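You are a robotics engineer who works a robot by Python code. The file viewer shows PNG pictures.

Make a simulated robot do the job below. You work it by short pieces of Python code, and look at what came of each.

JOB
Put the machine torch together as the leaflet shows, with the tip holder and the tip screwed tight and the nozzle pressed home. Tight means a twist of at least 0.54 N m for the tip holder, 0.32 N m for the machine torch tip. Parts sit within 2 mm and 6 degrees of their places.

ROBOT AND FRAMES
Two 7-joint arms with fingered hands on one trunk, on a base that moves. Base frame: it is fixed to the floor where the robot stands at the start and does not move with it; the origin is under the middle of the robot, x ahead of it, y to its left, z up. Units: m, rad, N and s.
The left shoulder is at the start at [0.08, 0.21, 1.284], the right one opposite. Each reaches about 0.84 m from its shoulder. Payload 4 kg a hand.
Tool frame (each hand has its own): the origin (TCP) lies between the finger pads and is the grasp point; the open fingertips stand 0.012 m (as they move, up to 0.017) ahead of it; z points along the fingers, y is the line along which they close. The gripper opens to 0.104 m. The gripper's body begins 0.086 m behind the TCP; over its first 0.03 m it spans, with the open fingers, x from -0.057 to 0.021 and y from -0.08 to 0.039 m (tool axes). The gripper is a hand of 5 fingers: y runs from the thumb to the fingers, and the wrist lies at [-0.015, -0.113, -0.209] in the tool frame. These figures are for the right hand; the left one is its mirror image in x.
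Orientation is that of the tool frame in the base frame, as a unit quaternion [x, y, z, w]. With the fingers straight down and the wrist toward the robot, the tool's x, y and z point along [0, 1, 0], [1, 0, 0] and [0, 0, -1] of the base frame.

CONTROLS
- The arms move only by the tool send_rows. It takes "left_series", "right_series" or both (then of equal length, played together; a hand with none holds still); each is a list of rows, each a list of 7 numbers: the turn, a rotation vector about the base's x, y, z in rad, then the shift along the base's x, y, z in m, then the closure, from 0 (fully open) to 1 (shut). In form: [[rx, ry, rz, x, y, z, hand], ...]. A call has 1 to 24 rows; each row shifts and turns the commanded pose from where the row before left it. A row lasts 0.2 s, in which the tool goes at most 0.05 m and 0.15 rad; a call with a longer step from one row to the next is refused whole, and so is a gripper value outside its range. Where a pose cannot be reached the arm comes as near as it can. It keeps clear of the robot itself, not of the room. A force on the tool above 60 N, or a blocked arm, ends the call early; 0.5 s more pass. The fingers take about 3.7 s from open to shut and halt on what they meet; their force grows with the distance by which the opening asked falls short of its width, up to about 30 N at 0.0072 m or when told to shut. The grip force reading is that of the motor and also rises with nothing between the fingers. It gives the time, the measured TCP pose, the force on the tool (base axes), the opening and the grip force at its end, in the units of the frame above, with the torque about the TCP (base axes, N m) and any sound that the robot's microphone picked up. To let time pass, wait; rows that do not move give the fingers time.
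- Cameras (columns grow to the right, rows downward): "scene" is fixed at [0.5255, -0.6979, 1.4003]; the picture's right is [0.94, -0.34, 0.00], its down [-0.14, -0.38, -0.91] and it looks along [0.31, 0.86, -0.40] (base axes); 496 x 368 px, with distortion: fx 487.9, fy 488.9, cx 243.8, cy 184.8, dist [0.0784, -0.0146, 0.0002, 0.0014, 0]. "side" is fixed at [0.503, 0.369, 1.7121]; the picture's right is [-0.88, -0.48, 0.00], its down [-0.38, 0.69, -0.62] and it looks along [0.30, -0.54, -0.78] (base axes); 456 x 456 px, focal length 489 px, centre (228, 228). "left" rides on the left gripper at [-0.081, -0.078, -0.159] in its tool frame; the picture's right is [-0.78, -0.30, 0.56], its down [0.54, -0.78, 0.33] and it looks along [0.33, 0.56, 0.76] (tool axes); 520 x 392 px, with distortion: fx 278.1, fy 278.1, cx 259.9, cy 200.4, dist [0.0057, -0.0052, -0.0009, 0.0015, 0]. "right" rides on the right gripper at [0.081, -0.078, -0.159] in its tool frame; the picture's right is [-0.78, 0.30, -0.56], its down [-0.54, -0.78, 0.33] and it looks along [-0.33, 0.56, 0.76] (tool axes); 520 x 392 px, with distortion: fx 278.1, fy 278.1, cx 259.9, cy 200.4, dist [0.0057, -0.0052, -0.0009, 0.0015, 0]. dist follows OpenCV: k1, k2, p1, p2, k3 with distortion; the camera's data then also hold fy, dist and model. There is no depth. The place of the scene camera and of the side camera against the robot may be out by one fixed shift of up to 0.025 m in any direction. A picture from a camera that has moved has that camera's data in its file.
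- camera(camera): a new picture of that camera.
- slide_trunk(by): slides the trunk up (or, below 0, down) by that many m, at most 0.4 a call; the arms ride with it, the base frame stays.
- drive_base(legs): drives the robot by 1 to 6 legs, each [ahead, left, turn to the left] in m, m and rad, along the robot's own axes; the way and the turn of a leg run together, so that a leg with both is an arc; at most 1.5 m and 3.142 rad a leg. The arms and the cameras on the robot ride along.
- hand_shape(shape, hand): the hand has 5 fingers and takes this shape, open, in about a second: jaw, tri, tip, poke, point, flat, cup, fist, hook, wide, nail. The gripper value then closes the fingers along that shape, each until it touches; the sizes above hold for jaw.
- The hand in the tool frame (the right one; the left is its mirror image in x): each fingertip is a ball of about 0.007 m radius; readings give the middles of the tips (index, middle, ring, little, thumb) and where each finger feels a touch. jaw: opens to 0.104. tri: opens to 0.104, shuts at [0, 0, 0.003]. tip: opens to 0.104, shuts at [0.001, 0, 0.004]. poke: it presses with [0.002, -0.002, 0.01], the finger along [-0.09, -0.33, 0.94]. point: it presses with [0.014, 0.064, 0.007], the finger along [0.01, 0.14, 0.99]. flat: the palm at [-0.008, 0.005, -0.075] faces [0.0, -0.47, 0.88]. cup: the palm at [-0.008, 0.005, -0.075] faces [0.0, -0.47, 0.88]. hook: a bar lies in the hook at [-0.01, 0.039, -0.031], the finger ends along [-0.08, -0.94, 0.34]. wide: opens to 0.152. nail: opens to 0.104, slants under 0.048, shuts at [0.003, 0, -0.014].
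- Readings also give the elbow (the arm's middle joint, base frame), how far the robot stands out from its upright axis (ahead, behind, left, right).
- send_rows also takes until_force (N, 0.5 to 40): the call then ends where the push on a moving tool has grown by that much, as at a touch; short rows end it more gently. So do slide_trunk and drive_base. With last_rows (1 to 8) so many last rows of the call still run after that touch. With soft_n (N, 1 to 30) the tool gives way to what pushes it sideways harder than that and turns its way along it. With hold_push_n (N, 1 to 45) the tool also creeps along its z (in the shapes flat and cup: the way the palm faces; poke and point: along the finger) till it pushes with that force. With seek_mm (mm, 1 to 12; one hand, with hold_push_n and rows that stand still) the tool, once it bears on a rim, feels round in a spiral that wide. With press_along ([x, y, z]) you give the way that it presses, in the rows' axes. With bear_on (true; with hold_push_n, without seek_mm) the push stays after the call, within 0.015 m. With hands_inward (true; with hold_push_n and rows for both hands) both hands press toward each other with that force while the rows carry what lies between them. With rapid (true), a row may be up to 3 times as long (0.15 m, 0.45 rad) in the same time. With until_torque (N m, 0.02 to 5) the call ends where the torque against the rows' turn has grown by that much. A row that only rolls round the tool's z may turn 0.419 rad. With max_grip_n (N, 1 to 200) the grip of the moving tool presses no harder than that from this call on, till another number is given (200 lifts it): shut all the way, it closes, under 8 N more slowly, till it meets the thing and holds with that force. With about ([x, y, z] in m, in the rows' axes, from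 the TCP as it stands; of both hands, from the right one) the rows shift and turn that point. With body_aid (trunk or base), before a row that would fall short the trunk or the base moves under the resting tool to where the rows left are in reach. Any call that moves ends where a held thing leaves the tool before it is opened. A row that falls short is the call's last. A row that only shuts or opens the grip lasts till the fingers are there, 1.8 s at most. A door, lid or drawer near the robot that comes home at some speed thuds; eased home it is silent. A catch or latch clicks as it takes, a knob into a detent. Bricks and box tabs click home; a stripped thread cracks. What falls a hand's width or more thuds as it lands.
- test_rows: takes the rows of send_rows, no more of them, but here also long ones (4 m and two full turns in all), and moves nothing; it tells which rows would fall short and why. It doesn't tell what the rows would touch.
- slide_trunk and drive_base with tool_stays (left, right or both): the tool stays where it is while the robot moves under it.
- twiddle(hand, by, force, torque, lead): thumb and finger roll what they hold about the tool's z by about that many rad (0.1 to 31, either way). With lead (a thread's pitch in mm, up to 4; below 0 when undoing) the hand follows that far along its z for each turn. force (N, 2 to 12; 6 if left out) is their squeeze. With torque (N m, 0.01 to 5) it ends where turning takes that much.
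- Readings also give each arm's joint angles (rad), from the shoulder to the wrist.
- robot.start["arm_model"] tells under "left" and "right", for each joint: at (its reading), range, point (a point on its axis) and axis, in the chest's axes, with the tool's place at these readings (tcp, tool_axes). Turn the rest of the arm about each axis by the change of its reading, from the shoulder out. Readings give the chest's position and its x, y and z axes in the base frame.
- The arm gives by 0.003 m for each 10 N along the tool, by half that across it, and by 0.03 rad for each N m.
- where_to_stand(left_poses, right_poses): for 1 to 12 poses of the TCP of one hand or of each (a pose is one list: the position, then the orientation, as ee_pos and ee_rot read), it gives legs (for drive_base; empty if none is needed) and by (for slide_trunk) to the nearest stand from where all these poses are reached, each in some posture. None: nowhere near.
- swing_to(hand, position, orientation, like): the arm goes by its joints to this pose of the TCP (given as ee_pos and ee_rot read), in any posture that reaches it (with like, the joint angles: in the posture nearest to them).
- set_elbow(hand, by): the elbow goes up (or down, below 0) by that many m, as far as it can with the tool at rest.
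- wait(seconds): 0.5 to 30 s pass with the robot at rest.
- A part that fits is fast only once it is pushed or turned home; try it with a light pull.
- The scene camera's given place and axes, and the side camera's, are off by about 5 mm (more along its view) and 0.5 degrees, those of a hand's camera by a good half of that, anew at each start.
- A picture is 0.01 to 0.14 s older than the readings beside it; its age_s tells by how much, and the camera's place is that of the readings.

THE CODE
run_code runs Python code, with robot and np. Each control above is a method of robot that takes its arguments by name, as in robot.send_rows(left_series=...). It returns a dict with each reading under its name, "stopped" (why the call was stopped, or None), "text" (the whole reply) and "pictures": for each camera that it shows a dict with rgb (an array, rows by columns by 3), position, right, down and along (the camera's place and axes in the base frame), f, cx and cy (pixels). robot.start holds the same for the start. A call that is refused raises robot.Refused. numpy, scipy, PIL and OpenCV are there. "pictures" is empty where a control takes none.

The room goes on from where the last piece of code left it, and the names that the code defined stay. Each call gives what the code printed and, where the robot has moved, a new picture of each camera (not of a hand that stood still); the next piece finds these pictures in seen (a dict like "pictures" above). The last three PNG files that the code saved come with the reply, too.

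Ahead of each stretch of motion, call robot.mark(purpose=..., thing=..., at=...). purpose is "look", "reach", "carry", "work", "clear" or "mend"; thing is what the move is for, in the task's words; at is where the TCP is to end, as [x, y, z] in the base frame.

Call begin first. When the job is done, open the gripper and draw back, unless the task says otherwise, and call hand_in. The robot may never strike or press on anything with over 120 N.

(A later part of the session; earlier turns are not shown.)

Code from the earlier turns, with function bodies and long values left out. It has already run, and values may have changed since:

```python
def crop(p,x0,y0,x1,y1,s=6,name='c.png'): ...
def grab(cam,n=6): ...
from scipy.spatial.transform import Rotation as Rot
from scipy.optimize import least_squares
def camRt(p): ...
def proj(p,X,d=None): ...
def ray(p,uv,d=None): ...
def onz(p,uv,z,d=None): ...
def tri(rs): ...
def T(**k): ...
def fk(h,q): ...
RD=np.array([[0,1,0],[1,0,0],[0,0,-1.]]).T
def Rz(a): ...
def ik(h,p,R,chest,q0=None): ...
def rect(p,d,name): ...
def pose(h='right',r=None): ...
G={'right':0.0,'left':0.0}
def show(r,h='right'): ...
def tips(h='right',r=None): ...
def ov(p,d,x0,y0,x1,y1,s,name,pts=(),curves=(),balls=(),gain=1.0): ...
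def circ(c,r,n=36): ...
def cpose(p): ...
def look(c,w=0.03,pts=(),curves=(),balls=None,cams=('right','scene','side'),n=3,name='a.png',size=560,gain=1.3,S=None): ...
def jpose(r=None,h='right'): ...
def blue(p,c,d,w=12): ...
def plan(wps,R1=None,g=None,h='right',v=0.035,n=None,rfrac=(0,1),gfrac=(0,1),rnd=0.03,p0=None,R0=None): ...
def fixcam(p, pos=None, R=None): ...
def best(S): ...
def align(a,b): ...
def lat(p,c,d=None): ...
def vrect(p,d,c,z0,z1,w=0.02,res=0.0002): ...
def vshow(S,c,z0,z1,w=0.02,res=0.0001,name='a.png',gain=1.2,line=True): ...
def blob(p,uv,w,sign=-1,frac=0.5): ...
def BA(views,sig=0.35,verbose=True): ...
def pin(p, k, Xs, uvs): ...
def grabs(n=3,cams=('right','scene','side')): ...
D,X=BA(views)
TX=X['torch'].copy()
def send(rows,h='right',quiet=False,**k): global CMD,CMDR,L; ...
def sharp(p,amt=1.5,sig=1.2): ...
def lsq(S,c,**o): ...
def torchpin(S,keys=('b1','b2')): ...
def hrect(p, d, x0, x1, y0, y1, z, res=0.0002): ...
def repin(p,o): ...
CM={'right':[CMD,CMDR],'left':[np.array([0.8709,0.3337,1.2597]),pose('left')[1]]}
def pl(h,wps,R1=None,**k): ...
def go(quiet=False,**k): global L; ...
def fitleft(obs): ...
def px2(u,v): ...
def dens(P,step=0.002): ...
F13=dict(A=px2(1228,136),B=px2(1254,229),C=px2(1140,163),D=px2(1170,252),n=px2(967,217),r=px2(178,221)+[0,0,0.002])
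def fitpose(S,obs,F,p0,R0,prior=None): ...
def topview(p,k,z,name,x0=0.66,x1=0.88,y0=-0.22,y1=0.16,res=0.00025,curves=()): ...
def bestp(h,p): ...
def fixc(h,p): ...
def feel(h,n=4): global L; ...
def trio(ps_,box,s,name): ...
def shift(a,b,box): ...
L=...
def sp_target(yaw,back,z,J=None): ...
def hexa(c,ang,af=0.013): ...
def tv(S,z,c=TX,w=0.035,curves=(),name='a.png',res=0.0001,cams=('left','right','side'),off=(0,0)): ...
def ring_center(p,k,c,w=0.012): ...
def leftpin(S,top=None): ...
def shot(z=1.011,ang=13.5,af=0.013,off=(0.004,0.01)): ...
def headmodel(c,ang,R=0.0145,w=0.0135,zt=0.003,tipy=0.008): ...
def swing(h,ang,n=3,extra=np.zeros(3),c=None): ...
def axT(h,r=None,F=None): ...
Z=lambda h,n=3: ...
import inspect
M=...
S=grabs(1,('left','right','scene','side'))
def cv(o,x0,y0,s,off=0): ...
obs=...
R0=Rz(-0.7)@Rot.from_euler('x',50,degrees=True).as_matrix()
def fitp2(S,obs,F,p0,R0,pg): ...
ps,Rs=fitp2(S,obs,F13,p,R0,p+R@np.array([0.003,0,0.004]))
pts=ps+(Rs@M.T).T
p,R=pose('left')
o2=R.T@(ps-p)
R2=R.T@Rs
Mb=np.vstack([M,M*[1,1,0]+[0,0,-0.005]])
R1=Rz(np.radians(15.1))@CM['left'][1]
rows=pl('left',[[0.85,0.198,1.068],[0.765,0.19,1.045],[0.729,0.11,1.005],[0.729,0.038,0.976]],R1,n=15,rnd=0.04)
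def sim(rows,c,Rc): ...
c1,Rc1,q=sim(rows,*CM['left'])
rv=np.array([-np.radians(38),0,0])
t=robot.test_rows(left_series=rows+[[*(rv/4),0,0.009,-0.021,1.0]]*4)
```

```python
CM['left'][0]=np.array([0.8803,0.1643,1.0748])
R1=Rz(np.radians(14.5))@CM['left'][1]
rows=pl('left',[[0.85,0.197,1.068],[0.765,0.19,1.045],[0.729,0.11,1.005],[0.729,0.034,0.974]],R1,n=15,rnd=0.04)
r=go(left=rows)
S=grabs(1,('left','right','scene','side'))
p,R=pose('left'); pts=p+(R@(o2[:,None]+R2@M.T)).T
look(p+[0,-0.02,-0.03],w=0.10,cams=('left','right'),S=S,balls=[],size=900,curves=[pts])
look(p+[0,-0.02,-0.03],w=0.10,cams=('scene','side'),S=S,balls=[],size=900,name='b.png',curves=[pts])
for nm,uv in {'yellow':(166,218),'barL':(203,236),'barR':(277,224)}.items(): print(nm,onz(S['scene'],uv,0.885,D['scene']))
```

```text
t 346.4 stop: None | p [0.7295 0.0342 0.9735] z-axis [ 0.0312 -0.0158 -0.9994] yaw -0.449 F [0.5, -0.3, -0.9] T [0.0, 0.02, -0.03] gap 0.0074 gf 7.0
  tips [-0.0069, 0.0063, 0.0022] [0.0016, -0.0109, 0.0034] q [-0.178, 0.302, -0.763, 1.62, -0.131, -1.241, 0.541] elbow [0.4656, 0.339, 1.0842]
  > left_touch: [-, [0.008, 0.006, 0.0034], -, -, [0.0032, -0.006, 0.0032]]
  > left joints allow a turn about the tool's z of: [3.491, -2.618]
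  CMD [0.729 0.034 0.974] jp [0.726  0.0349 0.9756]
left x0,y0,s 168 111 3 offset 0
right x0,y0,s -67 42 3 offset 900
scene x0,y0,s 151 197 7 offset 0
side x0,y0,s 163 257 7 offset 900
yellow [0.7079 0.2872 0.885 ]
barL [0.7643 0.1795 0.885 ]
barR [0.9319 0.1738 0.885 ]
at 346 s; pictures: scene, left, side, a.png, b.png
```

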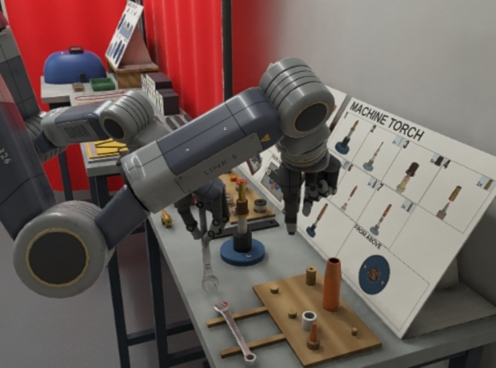

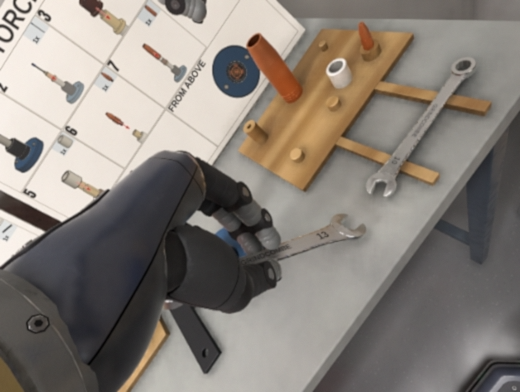

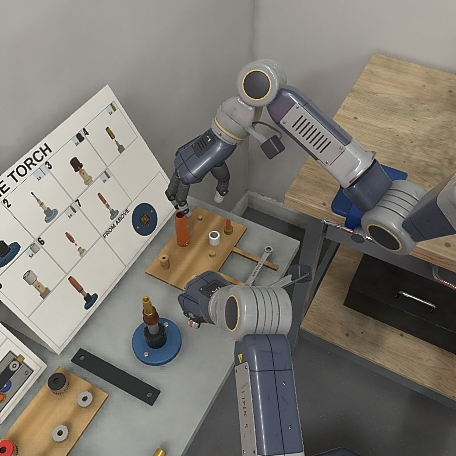

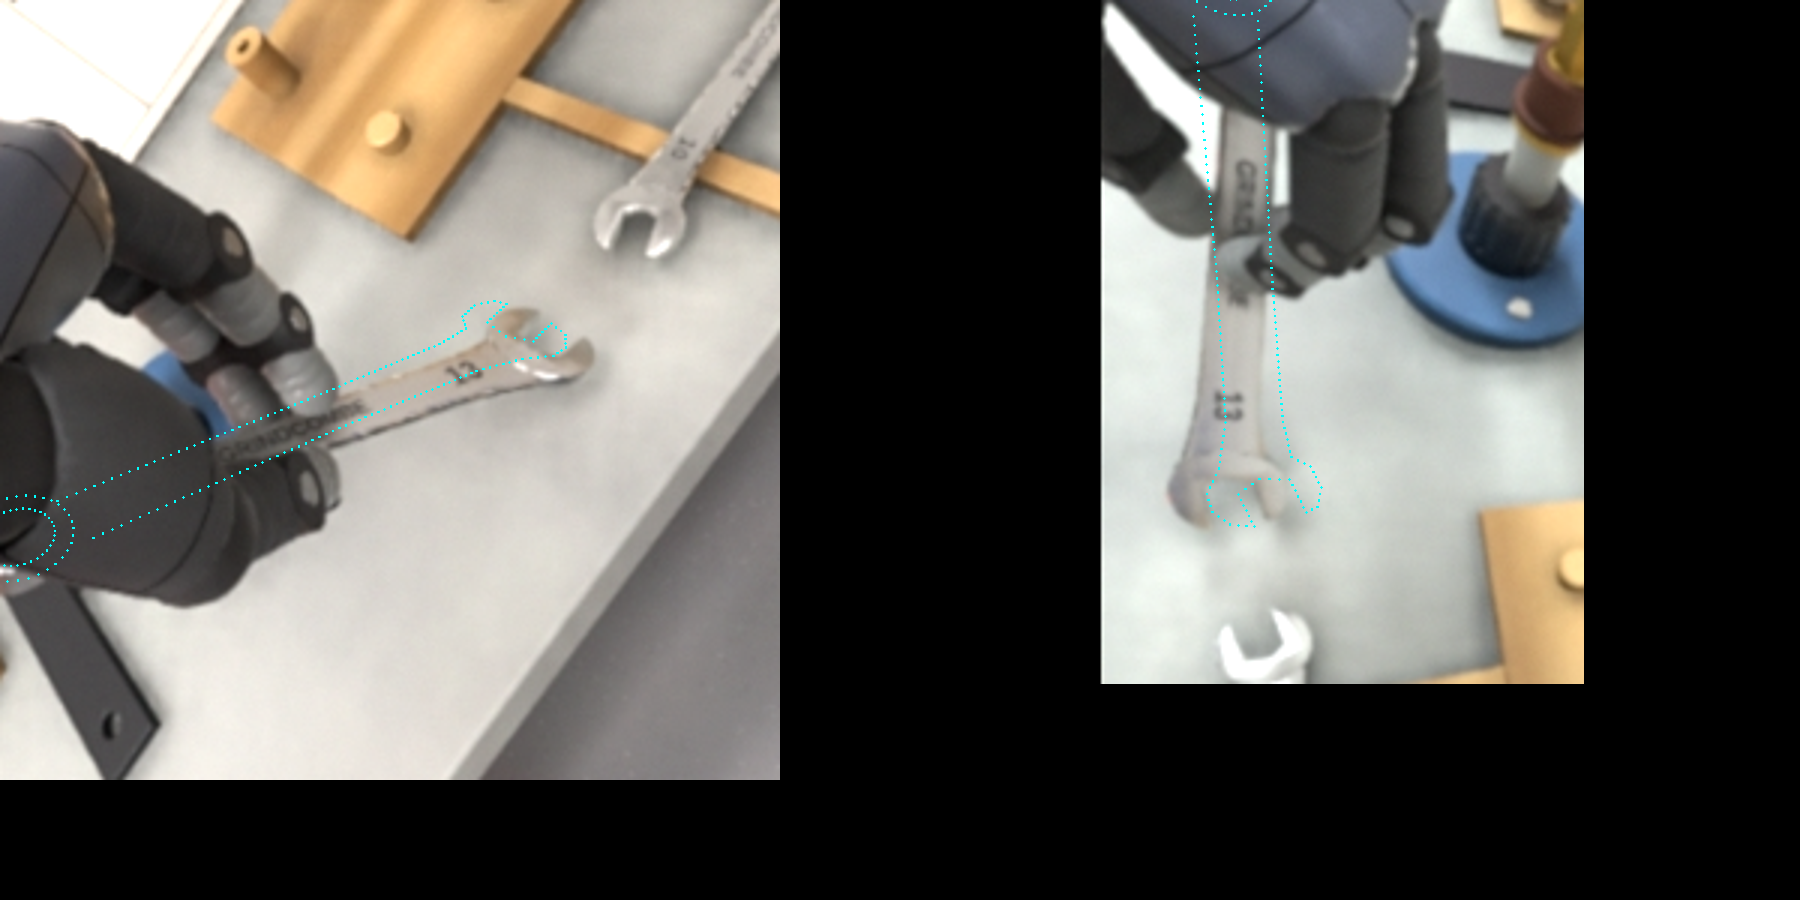

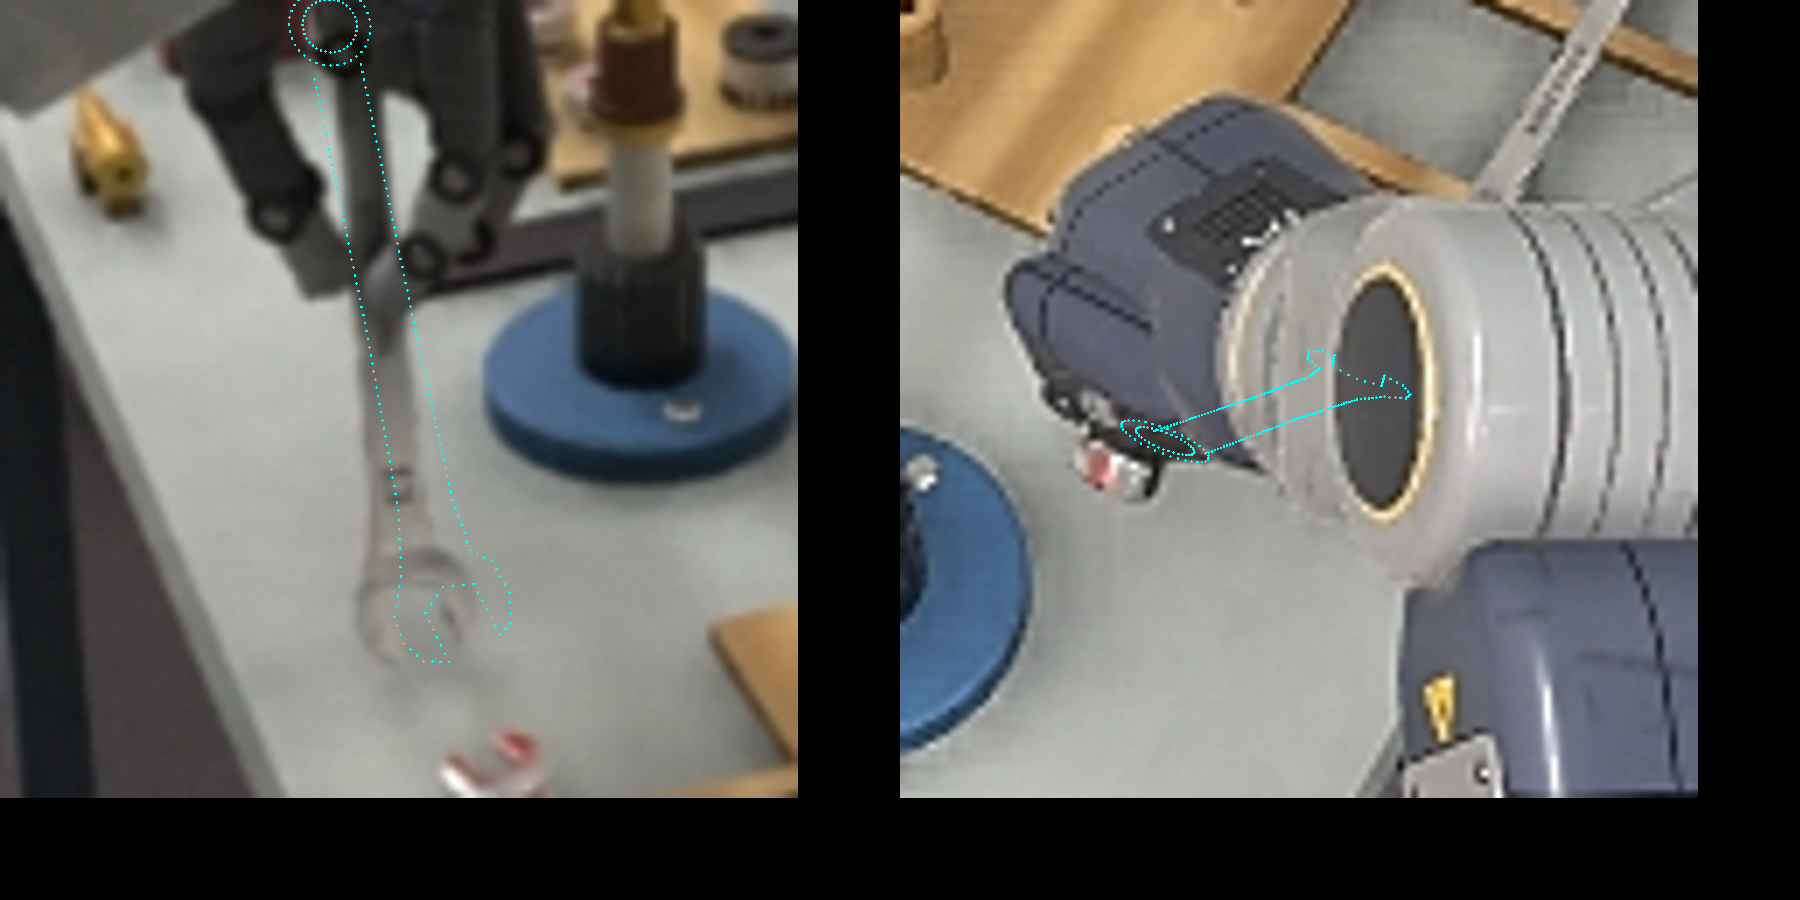

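```python
obs={'left':cv({'A':(540,312),'B':(588,341),'n':(464,374)},168,111,3),
     'right':cv({'A':(1277,515),'B':(1210,525),'n':(1229,407)},-67,42,3,900),
     'scene':cv({'n':(400,487),'B':(398,662),'A':(462,640)},151,197,7)}
ps,Rs=fitp2(S,obs,F13,p,R@R2,p+R@np.array([0.005,0,0.0035]))
o2=R.T@(ps-p); R2=R.T@Rs
q=ps+(Rs@Mb.T).T; low=q[q[:,2].argmin()]; print('low',low)
print('index in spanner frame',R2.T@(np.array([-0.0069,0.0063,0.0022])-o2))
yaw,pit,rol=Rot.from_matrix(Rs).as_euler('ZXY')
# hand path: lowest point to the table, then roll about it
c0,Rc0=CM['left']; lt=R.T@(low-p)
tgt=np.array([0.728,-0.020,0.8808-0.003])
poses=[]
for u in (0.25,0.65,1.0):
    Rr=Rz(-yaw*u)@Rc0; poses.append((low+(tgt-low)*u-Rr@lt,Rr))
for t in np.linspace(0,1,11)[1:]:
    u=t*t*(3-2*t)*0.6+0.4*t
    Rr=Rot.from_euler('x',-np.radians(39)*u).as_matrix()@Rz(-yaw)@Rc0; poses.append((tgt-Rr@lt,Rr))
def p2rows(h,poses,g=None):
    c,Rc=CM[h]; rows=[]
    for q,Rq in poses:
        rows.append([*Rot.from_matrix(Rq@Rc.T).as_rotvec(),*(q-c),G[h] if g is None else g]); c,Rc=q,Rq
    return [[float(x) for x in w] for w in rows]
rows=p2rows('left',poses)
print(np.array([q for q,_ in poses]).round(4))
print(robot.test_rows(left_series=rows)['text'])
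```

```text
pose [0.7295 0.0269 0.9595] euler ZXY [-10.5129  49.1148   3.5975] res [-1.   0.9 -2.4 -0.3 -1.3  0.1 -3.2  1.9  0.5  1.4 -0.2 -0.  -0.2  0.2  1.2  0.7 -0.   0.7  0.2 -0.2] grip at [ 0.0002  0.0158 -0.0022]
low [ 0.718  -0.0232  0.8928]
index in spanner frame [0.0024 0.0083 0.0089]
[[0.7286 0.0357 0.9697]
 [0.7283 0.0375 0.9637]
 [0.728  0.0387 0.9584]
 [0.728  0.0418 0.9561]
 [0.728  0.0462 0.9524]
 [0.728  0.0515 0.9474]
 [0.728  0.057  0.9412]
 [0.728  0.0623 0.9342]
 [0.728  0.0669 0.9268]
 [0.728  0.0706 0.9194]
 [0.728  0.0734 0.9127]
 [0.728  0.0753 0.9072]
 [0.728  0.0764 0.9035]]
every row is in reach
left fingertips at the last pose, as now bent (base frame): [[0.733, 0.07, 0.908], [0.741, 0.08, 0.897], [0.727, 0.14, 0.938], [0.73, 0.152, 0.935], [0.718, 0.079, 0.898]]
at 346 s; pictures: scene, side
```

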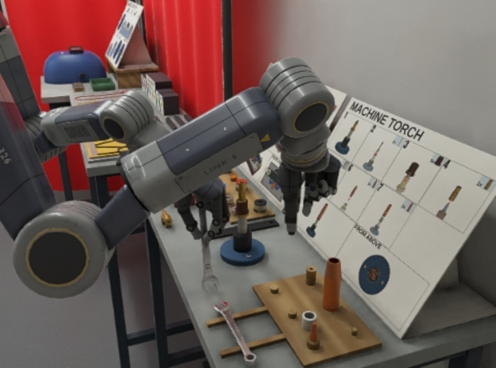

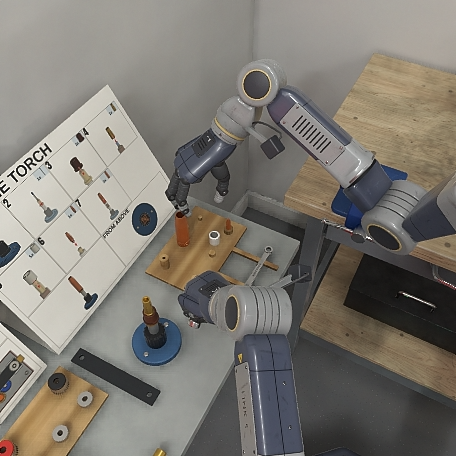

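```python
poses=poses[:3]
for t in np.linspace(0,1,12)[1:]:
    u=t*t*(3-2*t)*0.6+0.4*t
    Rr=Rot.from_euler('x',-np.radians(41)*u).as_matrix()@Rz(-yaw)@Rc0; poses.append((tgt+[0,0,-0.002*u]-Rr@lt,Rr))
robot.mark(purpose='carry',thing='13 mm spanner',at=list(poses[-1][0]))
r=go(left=p2rows('left',poses))
S=grabs(1,('left','right','scene','side'))
look(np.array([0.73,0.06,0.89]),w=0.10,cams=('left','right'),S=S,balls=[],size=900)
look(np.array([0.73,0.06,0.89]),w=0.10,cams=('scene','side'),S=S,balls=[],size=900,name='b.png')
```

```text
t 349.5 stop: None | p [0.7263 0.0786 0.8983] z-axis [ 0.036  -0.664  -0.7468] yaw -0.174 F [-0.4, -0.4, -0.7] T [0.04, -0.01, -0.01] gap 0.0088 gf 7.0
  tips [-0.0069, 0.0063, 0.0022] [0.0014, -0.0109, 0.0011] q [0.038, -0.136, -0.361, 1.443, 0.935, -0.497, -0.353] elbow [0.331, 0.3429, 1.0784]
  > left_touch: [-, [0.008, 0.0064, 0.0045], -, -, [0.0021, -0.0061, 0.0024]]
  > left joints allow a turn about the tool's z of: [2.793, 0.0]
  CMD [0.728  0.0772 0.8981] jp [0.7234 0.079  0.8986]
left x0,y0,s 145 114 3 offset 0
right x0,y0,s -48 46 4 offset 900
scene x0,y0,s 149 213 8 offset 0
side x0,y0,s 152 293 8 offset 900
at 350 s; pictures: scene, left, side, a.png, b.png
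```

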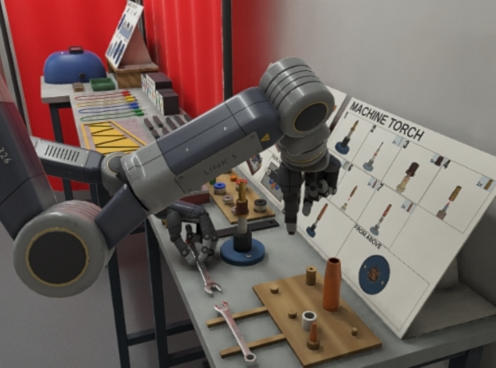

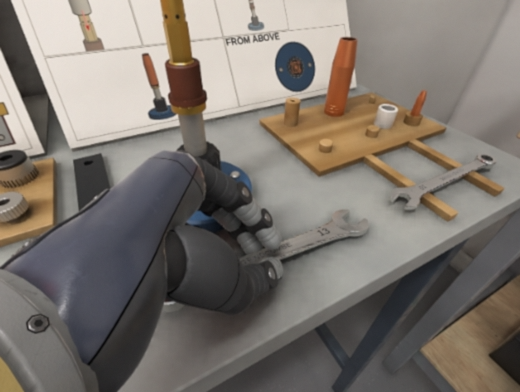

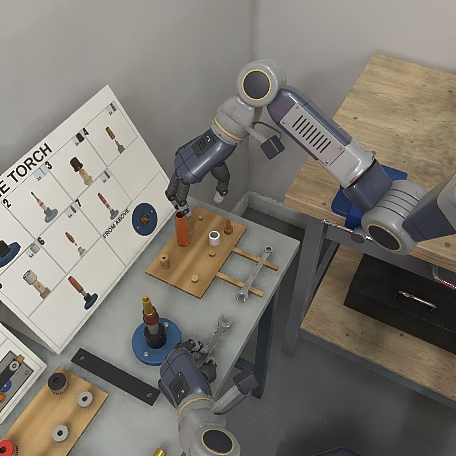

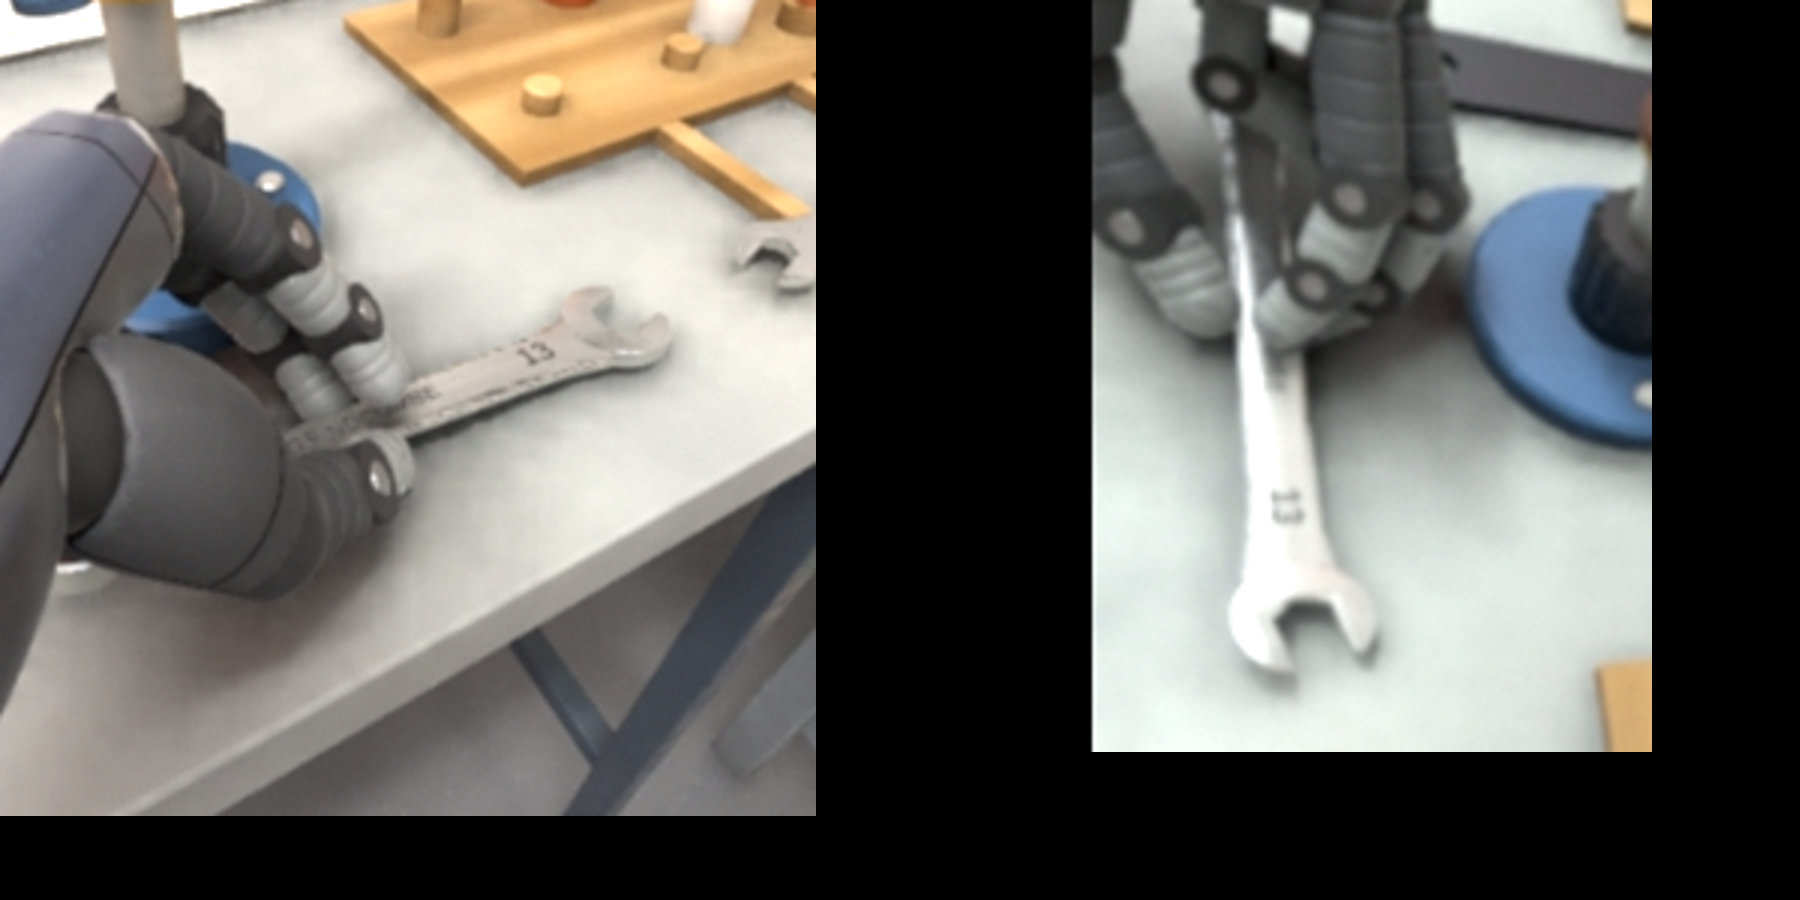

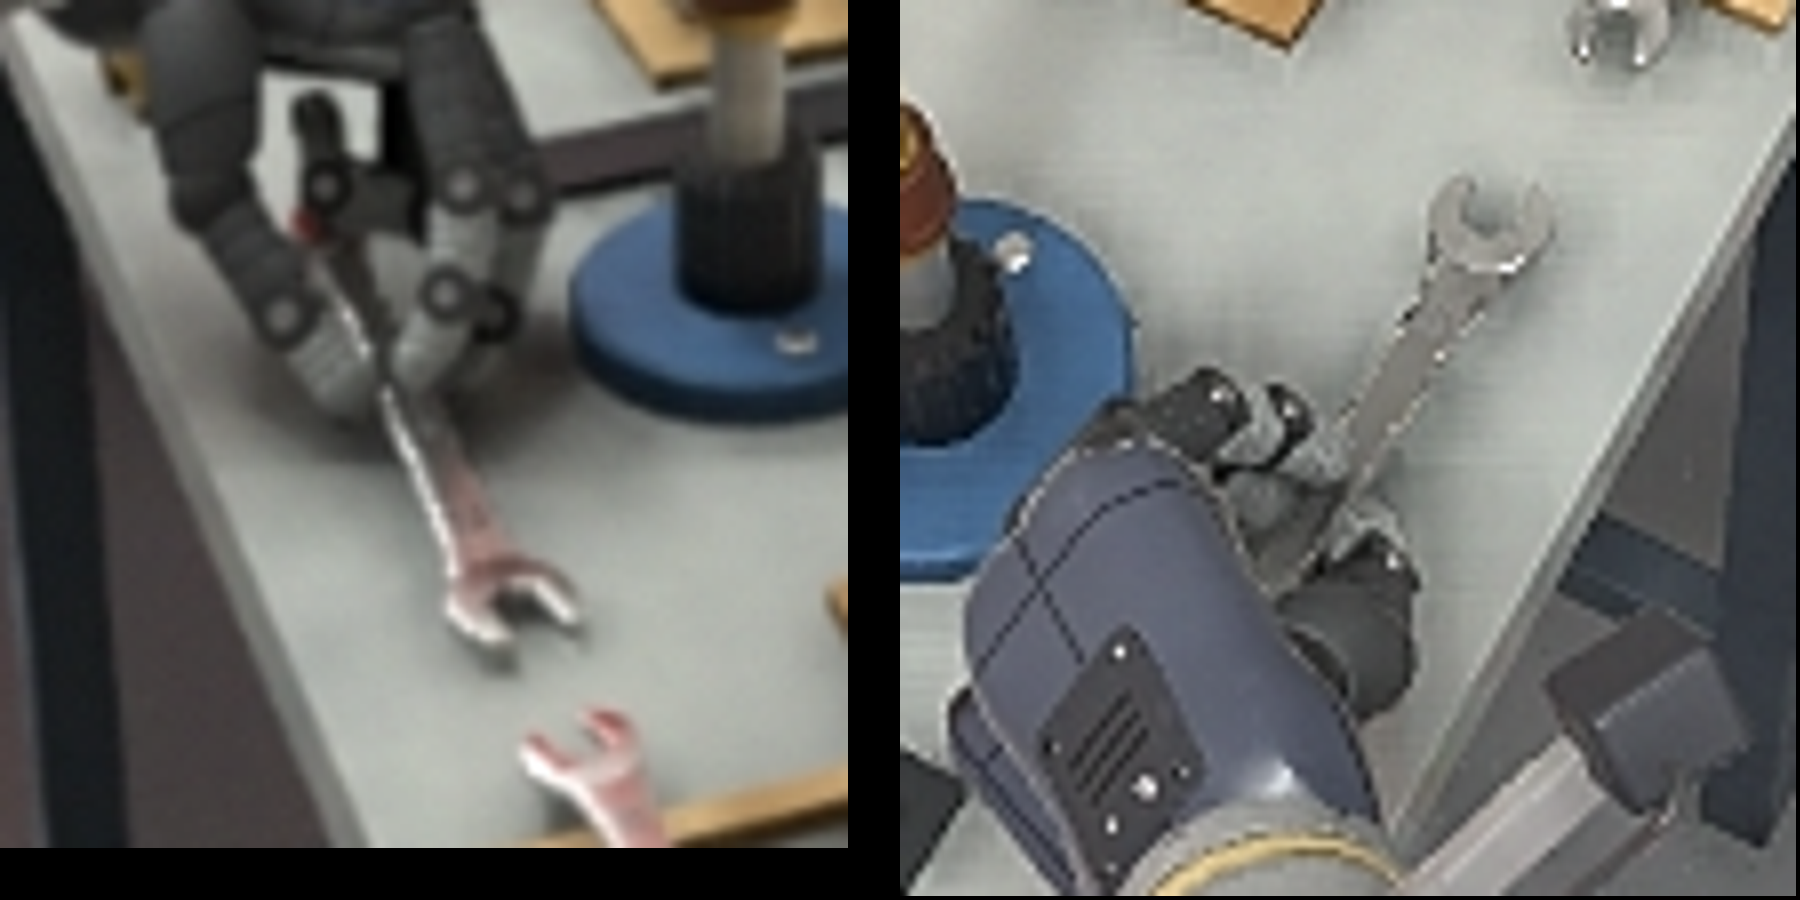

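```python
r=go(left=[[0,0,0,0,0,-0.0015,1.0]]*2,until_force=2,quiet=True); print(r['stopped'],r['left_ft_force'],r['left_ee_pos'])
robot.mark(purpose='clear',thing='13 mm spanner',at=[0.79,0.235,1.03])
r=go(left=[[0,0,0,0,0,0,0.76],[0,0,0,0,0,0.001,0.76]])
S=grabs(1,('left','right','scene','side'))
look(np.array([0.73,0.06,0.89]),w=0.10,cams=('left','right','side'),S=S,balls=[],size=700)
```

```text
None [-0.6, -0.1, 0.1] [0.7277, 0.0777, 0.8955]
t 352.5 stop: None | p [0.7278 0.0777 0.896 ] z-axis [ 0.0344 -0.6626 -0.7482] yaw -0.176 F [0.1, -0.3, 1.9] T [0.04, 0.01, -0.03] gap 0.0255 gf 0.1
  tips [-0.0086, 0.0195, 0.0041] [0.0005, -0.0213, 0.0027] q [0.038, -0.131, -0.361, 1.436, 0.937, -0.494, -0.354] elbow [0.3351, 0.3458, 1.0786]
  > left_touch: [-, -, -, -, [0.0045, -0.0243, 0.0114]]
  > left joints allow a turn about the tool's z of: [2.793, 0.0]
  CMD [0.728  0.0772 0.8961] jp [0.7254 0.0792 0.8983]
left x0,y0,s 144 111 2 offset 0
right x0,y0,s -47 46 3 offset 700
side x0,y0,s 152 293 6 offset 1400
at 353 s; pictures: scene, left, side
```

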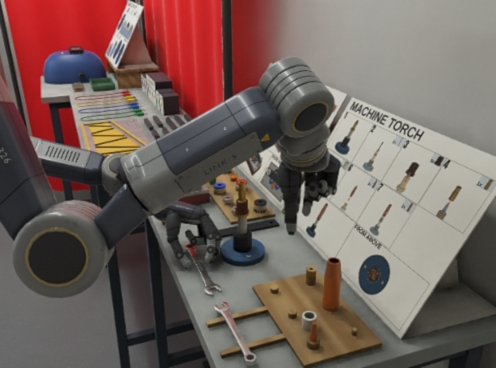

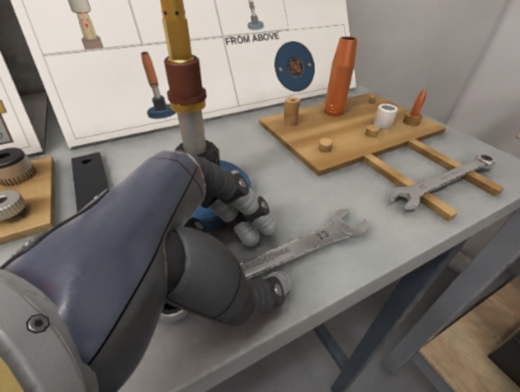

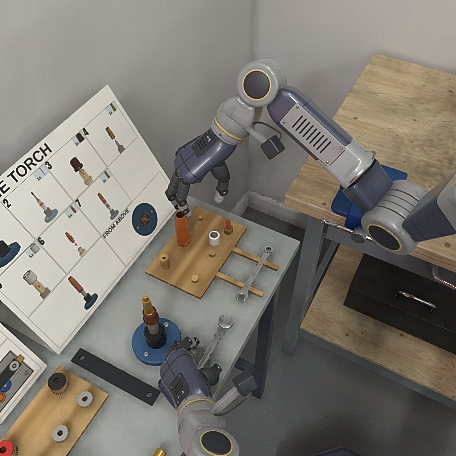

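```python
S=grabs(6,('left','right','scene','side')); SP=S
vshow({k:sharp(S[k],1) for k in S},X['dif'],0.885,0.925,w=0.022,res=0.0001,name='a.png',gain=1.0)
vshow({k:sharp(S[k],1) for k in S},X['tip'],0.885,0.94,w=0.022,res=0.0001,name='b.png',gain=1.1)
vshow({k:sharp(S[k],1) for k in S},X['noz'],0.88,0.99,w=0.026,res=0.00013,name='c.png',gain=1.1)
```

```text
left lateral [-0.8046 -0.5938] centre px 220
right lateral [-0.2844 -0.9587] centre px 660
scene lateral [ 0.8721 -0.4894] centre px 1100
side lateral [-0.8515 -0.5244] centre px 1540
left lateral [-0.8506 -0.5259] centre px 220
right lateral [-0.5729 -0.8196] centre px 660
scene lateral [ 0.8654 -0.5011] centre px 1100
side lateral [-0.8747 -0.4847] centre px 1540
left lateral [-0.6897 -0.7241] centre px 200
right lateral [-0.0045 -1.    ] centre px 600
scene lateral [ 0.8469 -0.5317] centre px 1000
side lateral [-0.792  -0.6105] centre px 1400
at 353 s; pictures: a.png, b.png, c.png
```

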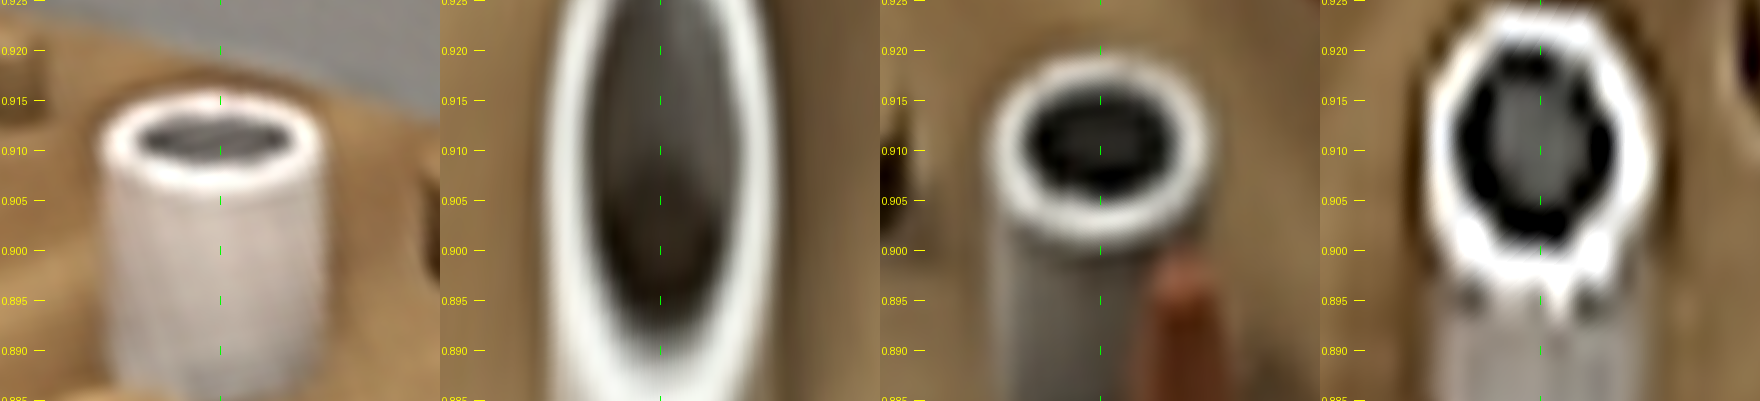

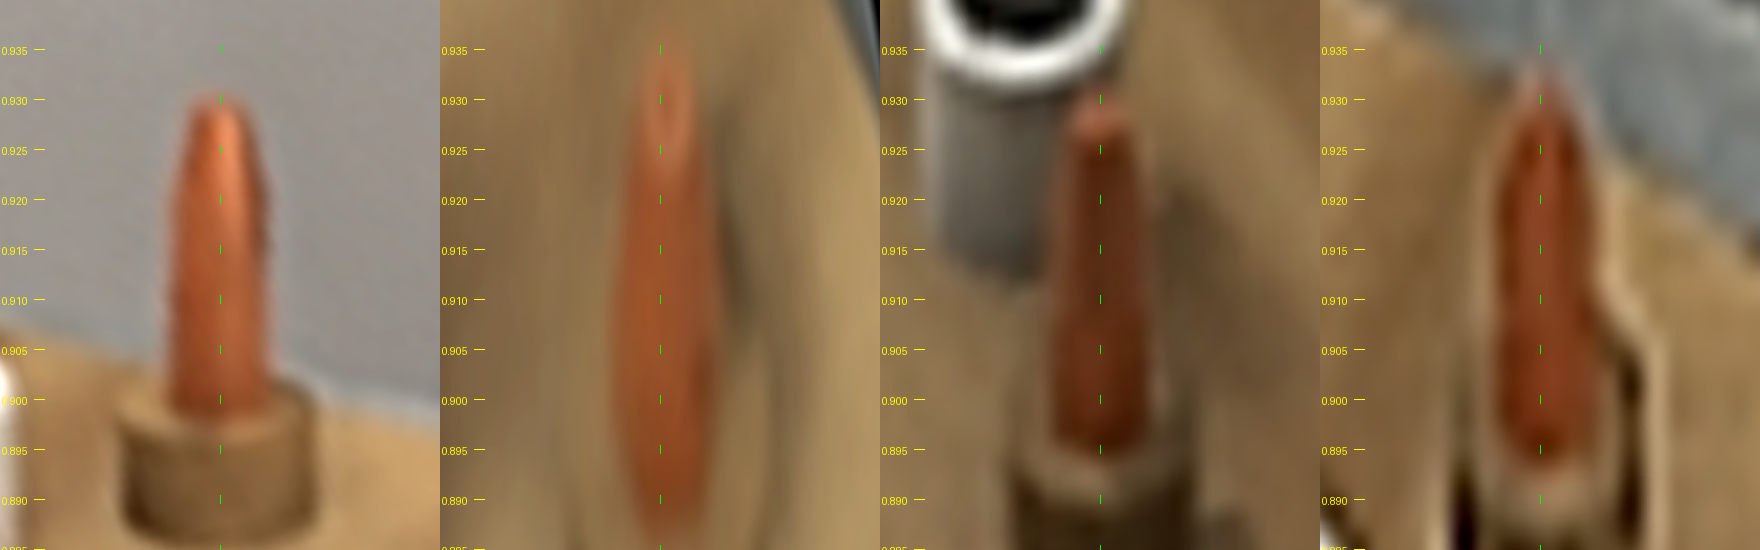

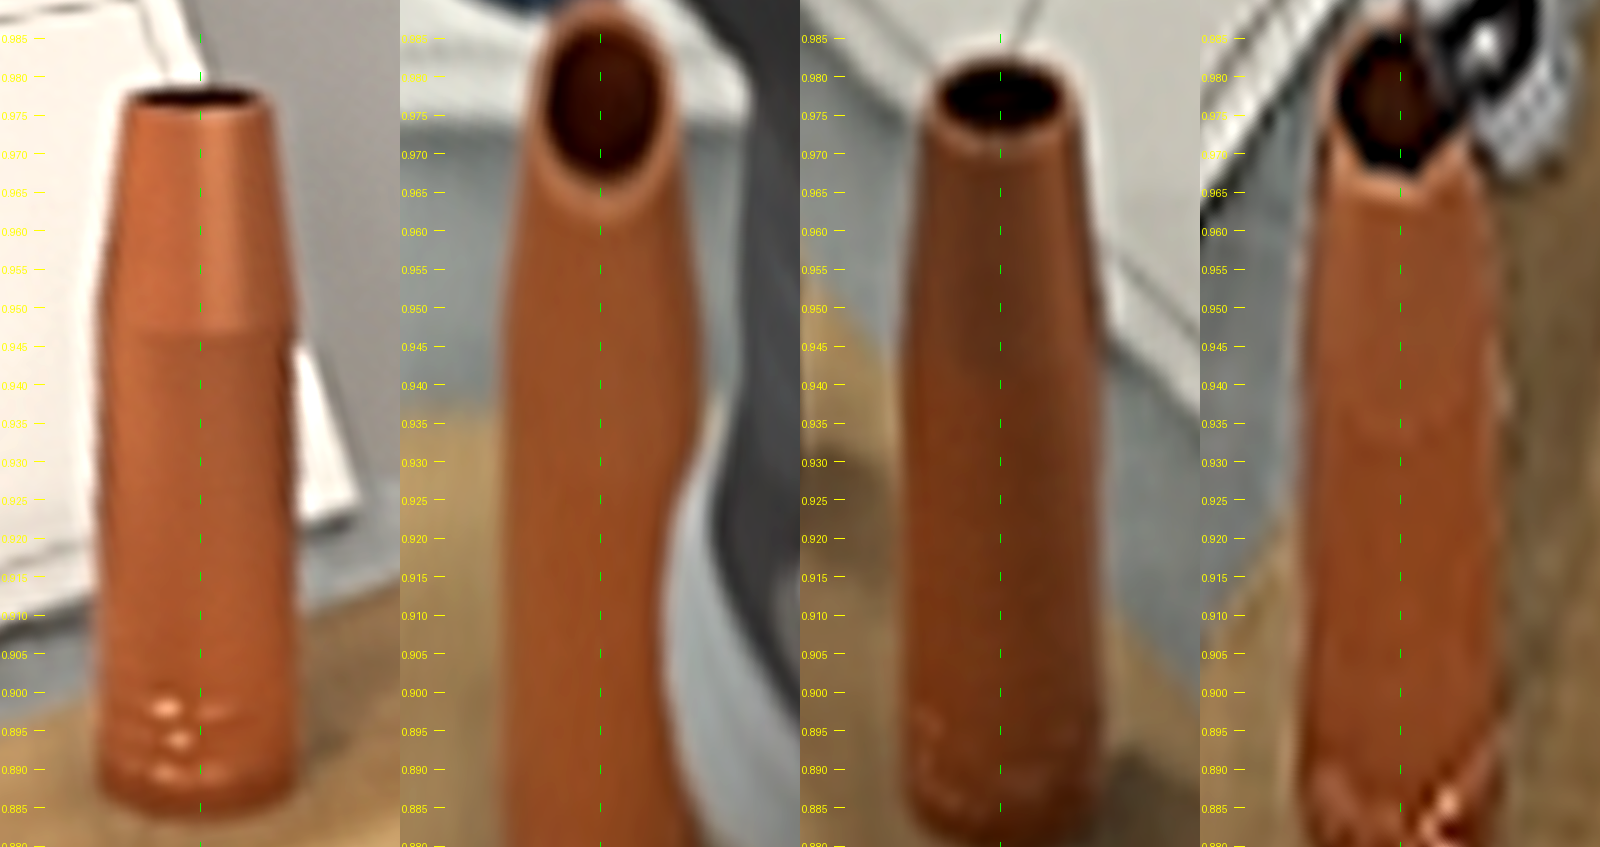

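```python
p,R=pose('right'); ft=np.array(L['right_fingertips']); print(ft)
cur=[np.array([p+R@np.array([x,y,z]) for y in np.arange(-0.02,0.051,0.005)]) for x,z in ((-0.025,-0.025),(-0.04,-0.025))]
look(p+[0,0,0.04],w=0.08,cams=('scene','side'),S={k:sharp(S[k],1) for k in S},balls=[(p+R@f,0.007) for f in ft],curves=cur,size=900,gain=2.0)
```

```text
[[ 0.0087  0.0302  0.0043]
 [-0.0093  0.0311  0.0037]
 [-0.0251 -0.0064 -0.0562]
 [-0.0368 -0.0083 -0.0626]
 [ 0.0004 -0.0313  0.0022]]
scene x0,y0,s 243 138 8 offset 0
side x0,y0,s 154 140 9 offset 900
at 353 s; pictures: a.png
```

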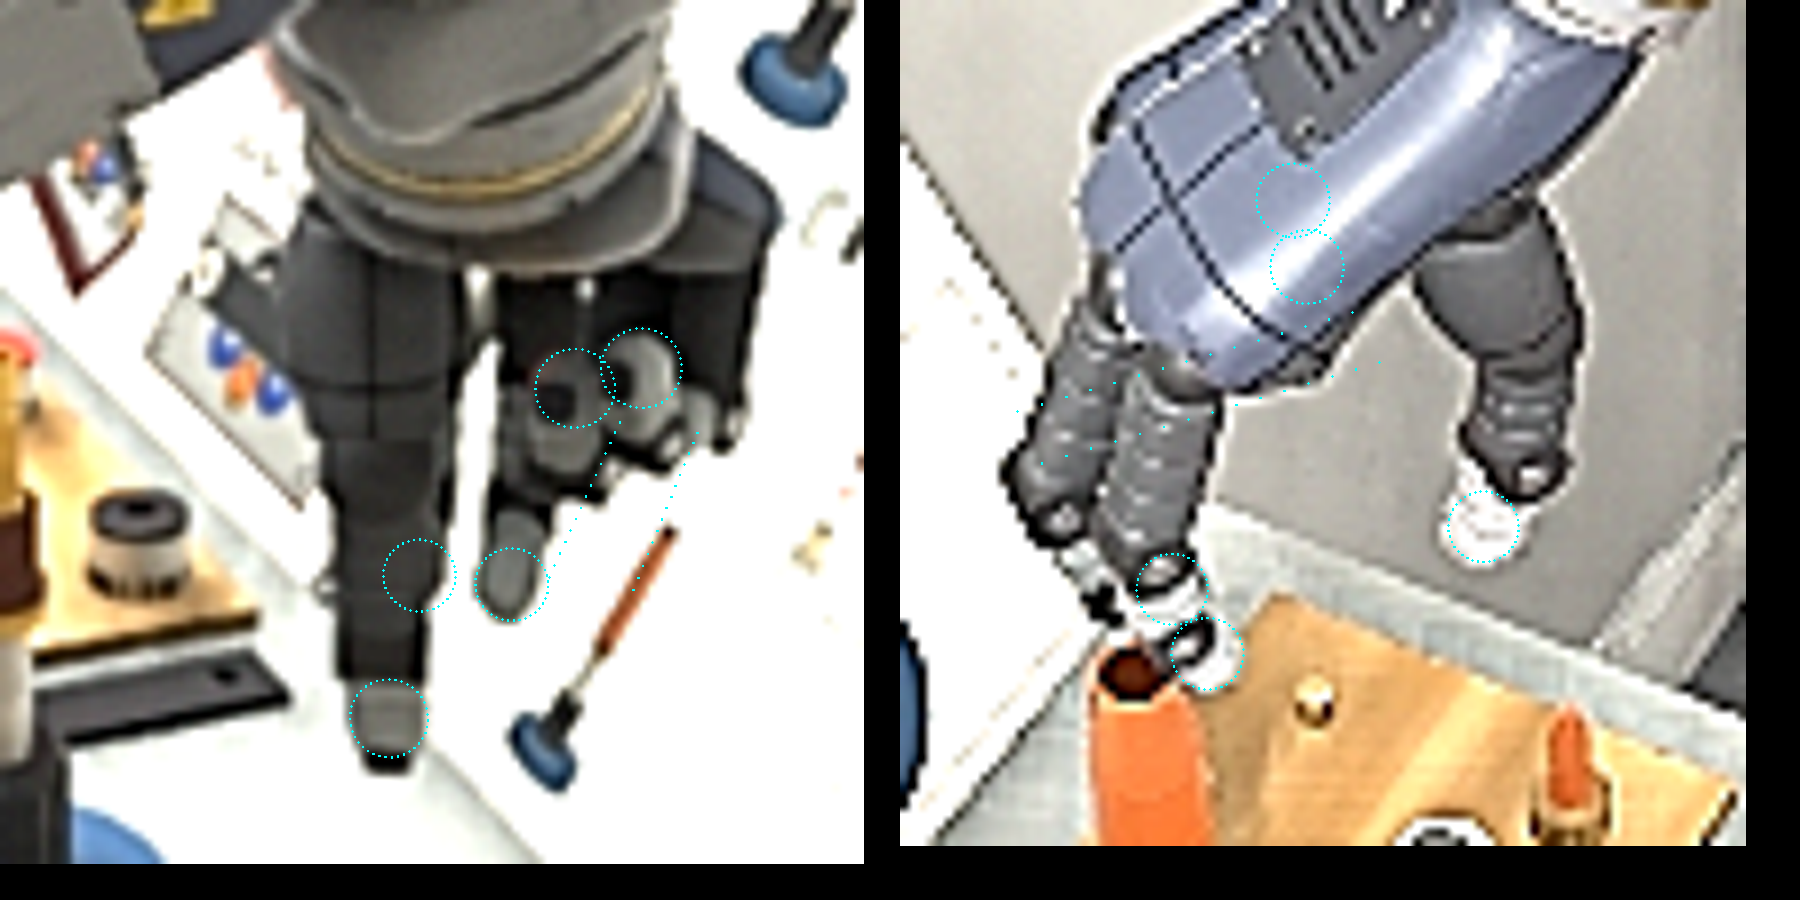

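```python
RLv=Rz(-0.25)@CM['left'][1]
lrows=pl('left',[[0.727,0.085,0.935],[0.735,0.17,0.99],[0.79,0.235,1.03]],RLv,n=12,rfrac=(0.3,1))
print(robot.test_rows(left_series=lrows)['text'])
r=go(left=lrows)
gd=np.array([0.8419,-0.1564,0.908])
robot.mark(purpose='reach',thing='diffuser',at=list(gd))
rrows=pl('right',[[0.837,-0.15,1.025],[gd[0],gd[1],0.985],[gd[0],gd[1],0.938]],Rz(-0.5)@RD,g=0.6,n=22,rfrac=(0,0.68))
print(robot.test_rows(right_series=rrows)['text'])
r=go(right=rrows)
S=grabs(3,('left','right','scene','side'))
p,R=pose('right'); ft=np.array(L['right_fingertips'])
look(X['dif']+[0,0,0.01],w=0.05,cams=('right','scene','side'),S=S,balls=[(p+R@f,0.007) for f in ft],curves=[circ(X['dif'],0.0107)],size=600)
```

```text
every row is in reach
left fingertips at the last pose, as now bent (base frame): [[0.803, 0.221, 1.036], [0.811, 0.232, 1.025], [0.802, 0.292, 1.054], [0.806, 0.303, 1.052], [0.77, 0.243, 1.023]]
t 355.2 stop: None | p [0.7902 0.2375 1.0292] z-axis [-0.1275 -0.6557 -0.7442] yaw -0.418 F [-0.4, -0.5, -0.8] T [0.01, 0.03, -0.02] gap 0.024 gf 0.1
  tips [-0.0086, 0.0195, 0.0041] [0.0003, -0.0194, 0.0027] q [0.276, 0.229, -0.007, 1.536, 1.033, -1.443, -0.468] elbow [0.4414, 0.354, 1.0783]
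  > left joints allow a turn about the tool's z of: [2.443, -1.745]
  CMD [0.79  0.235 1.03 ] jp [0.7874 0.2369 1.0307]
every row is in reach
right fingertips at the last pose, as now bent (base frame): [[0.873, -0.163, 0.934], [0.865, -0.179, 0.934], [0.824, -0.176, 0.994], [0.818, -0.186, 1.0], [0.815, -0.142, 0.935]]
t 360.5 stop: None | p [ 0.8422 -0.1553  0.9385] z-axis [ 0.0031  0.0065 -1.    ] yaw -0.498 F [-0.1, 0.5, -0.1] T [-0.04, -0.04, 0.02] gap 0.0408 gf 0.0
  tips [0.0099, 0.0276, 0.0044] [-0.0005, -0.029, 0.0031] q [0.461, 0.262, -0.443, 1.501, -0.188, -1.162, 0.524] elbow [0.4396, -0.1134, 1.0802]
  > right joints allow a turn about the tool's z of: [2.269, -2.618]
  CMD [ 0.8419 -0.1564  0.938 ] jp [ 0.8402 -0.1568  0.94  ]
right x0,y0,s 173 187 4 offset 0
scene x0,y0,s 277 277 9 offset 600
side x0,y0,s 190 207 12 offset 1200
at 360 s; pictures: scene, right, left, side, a.png
```

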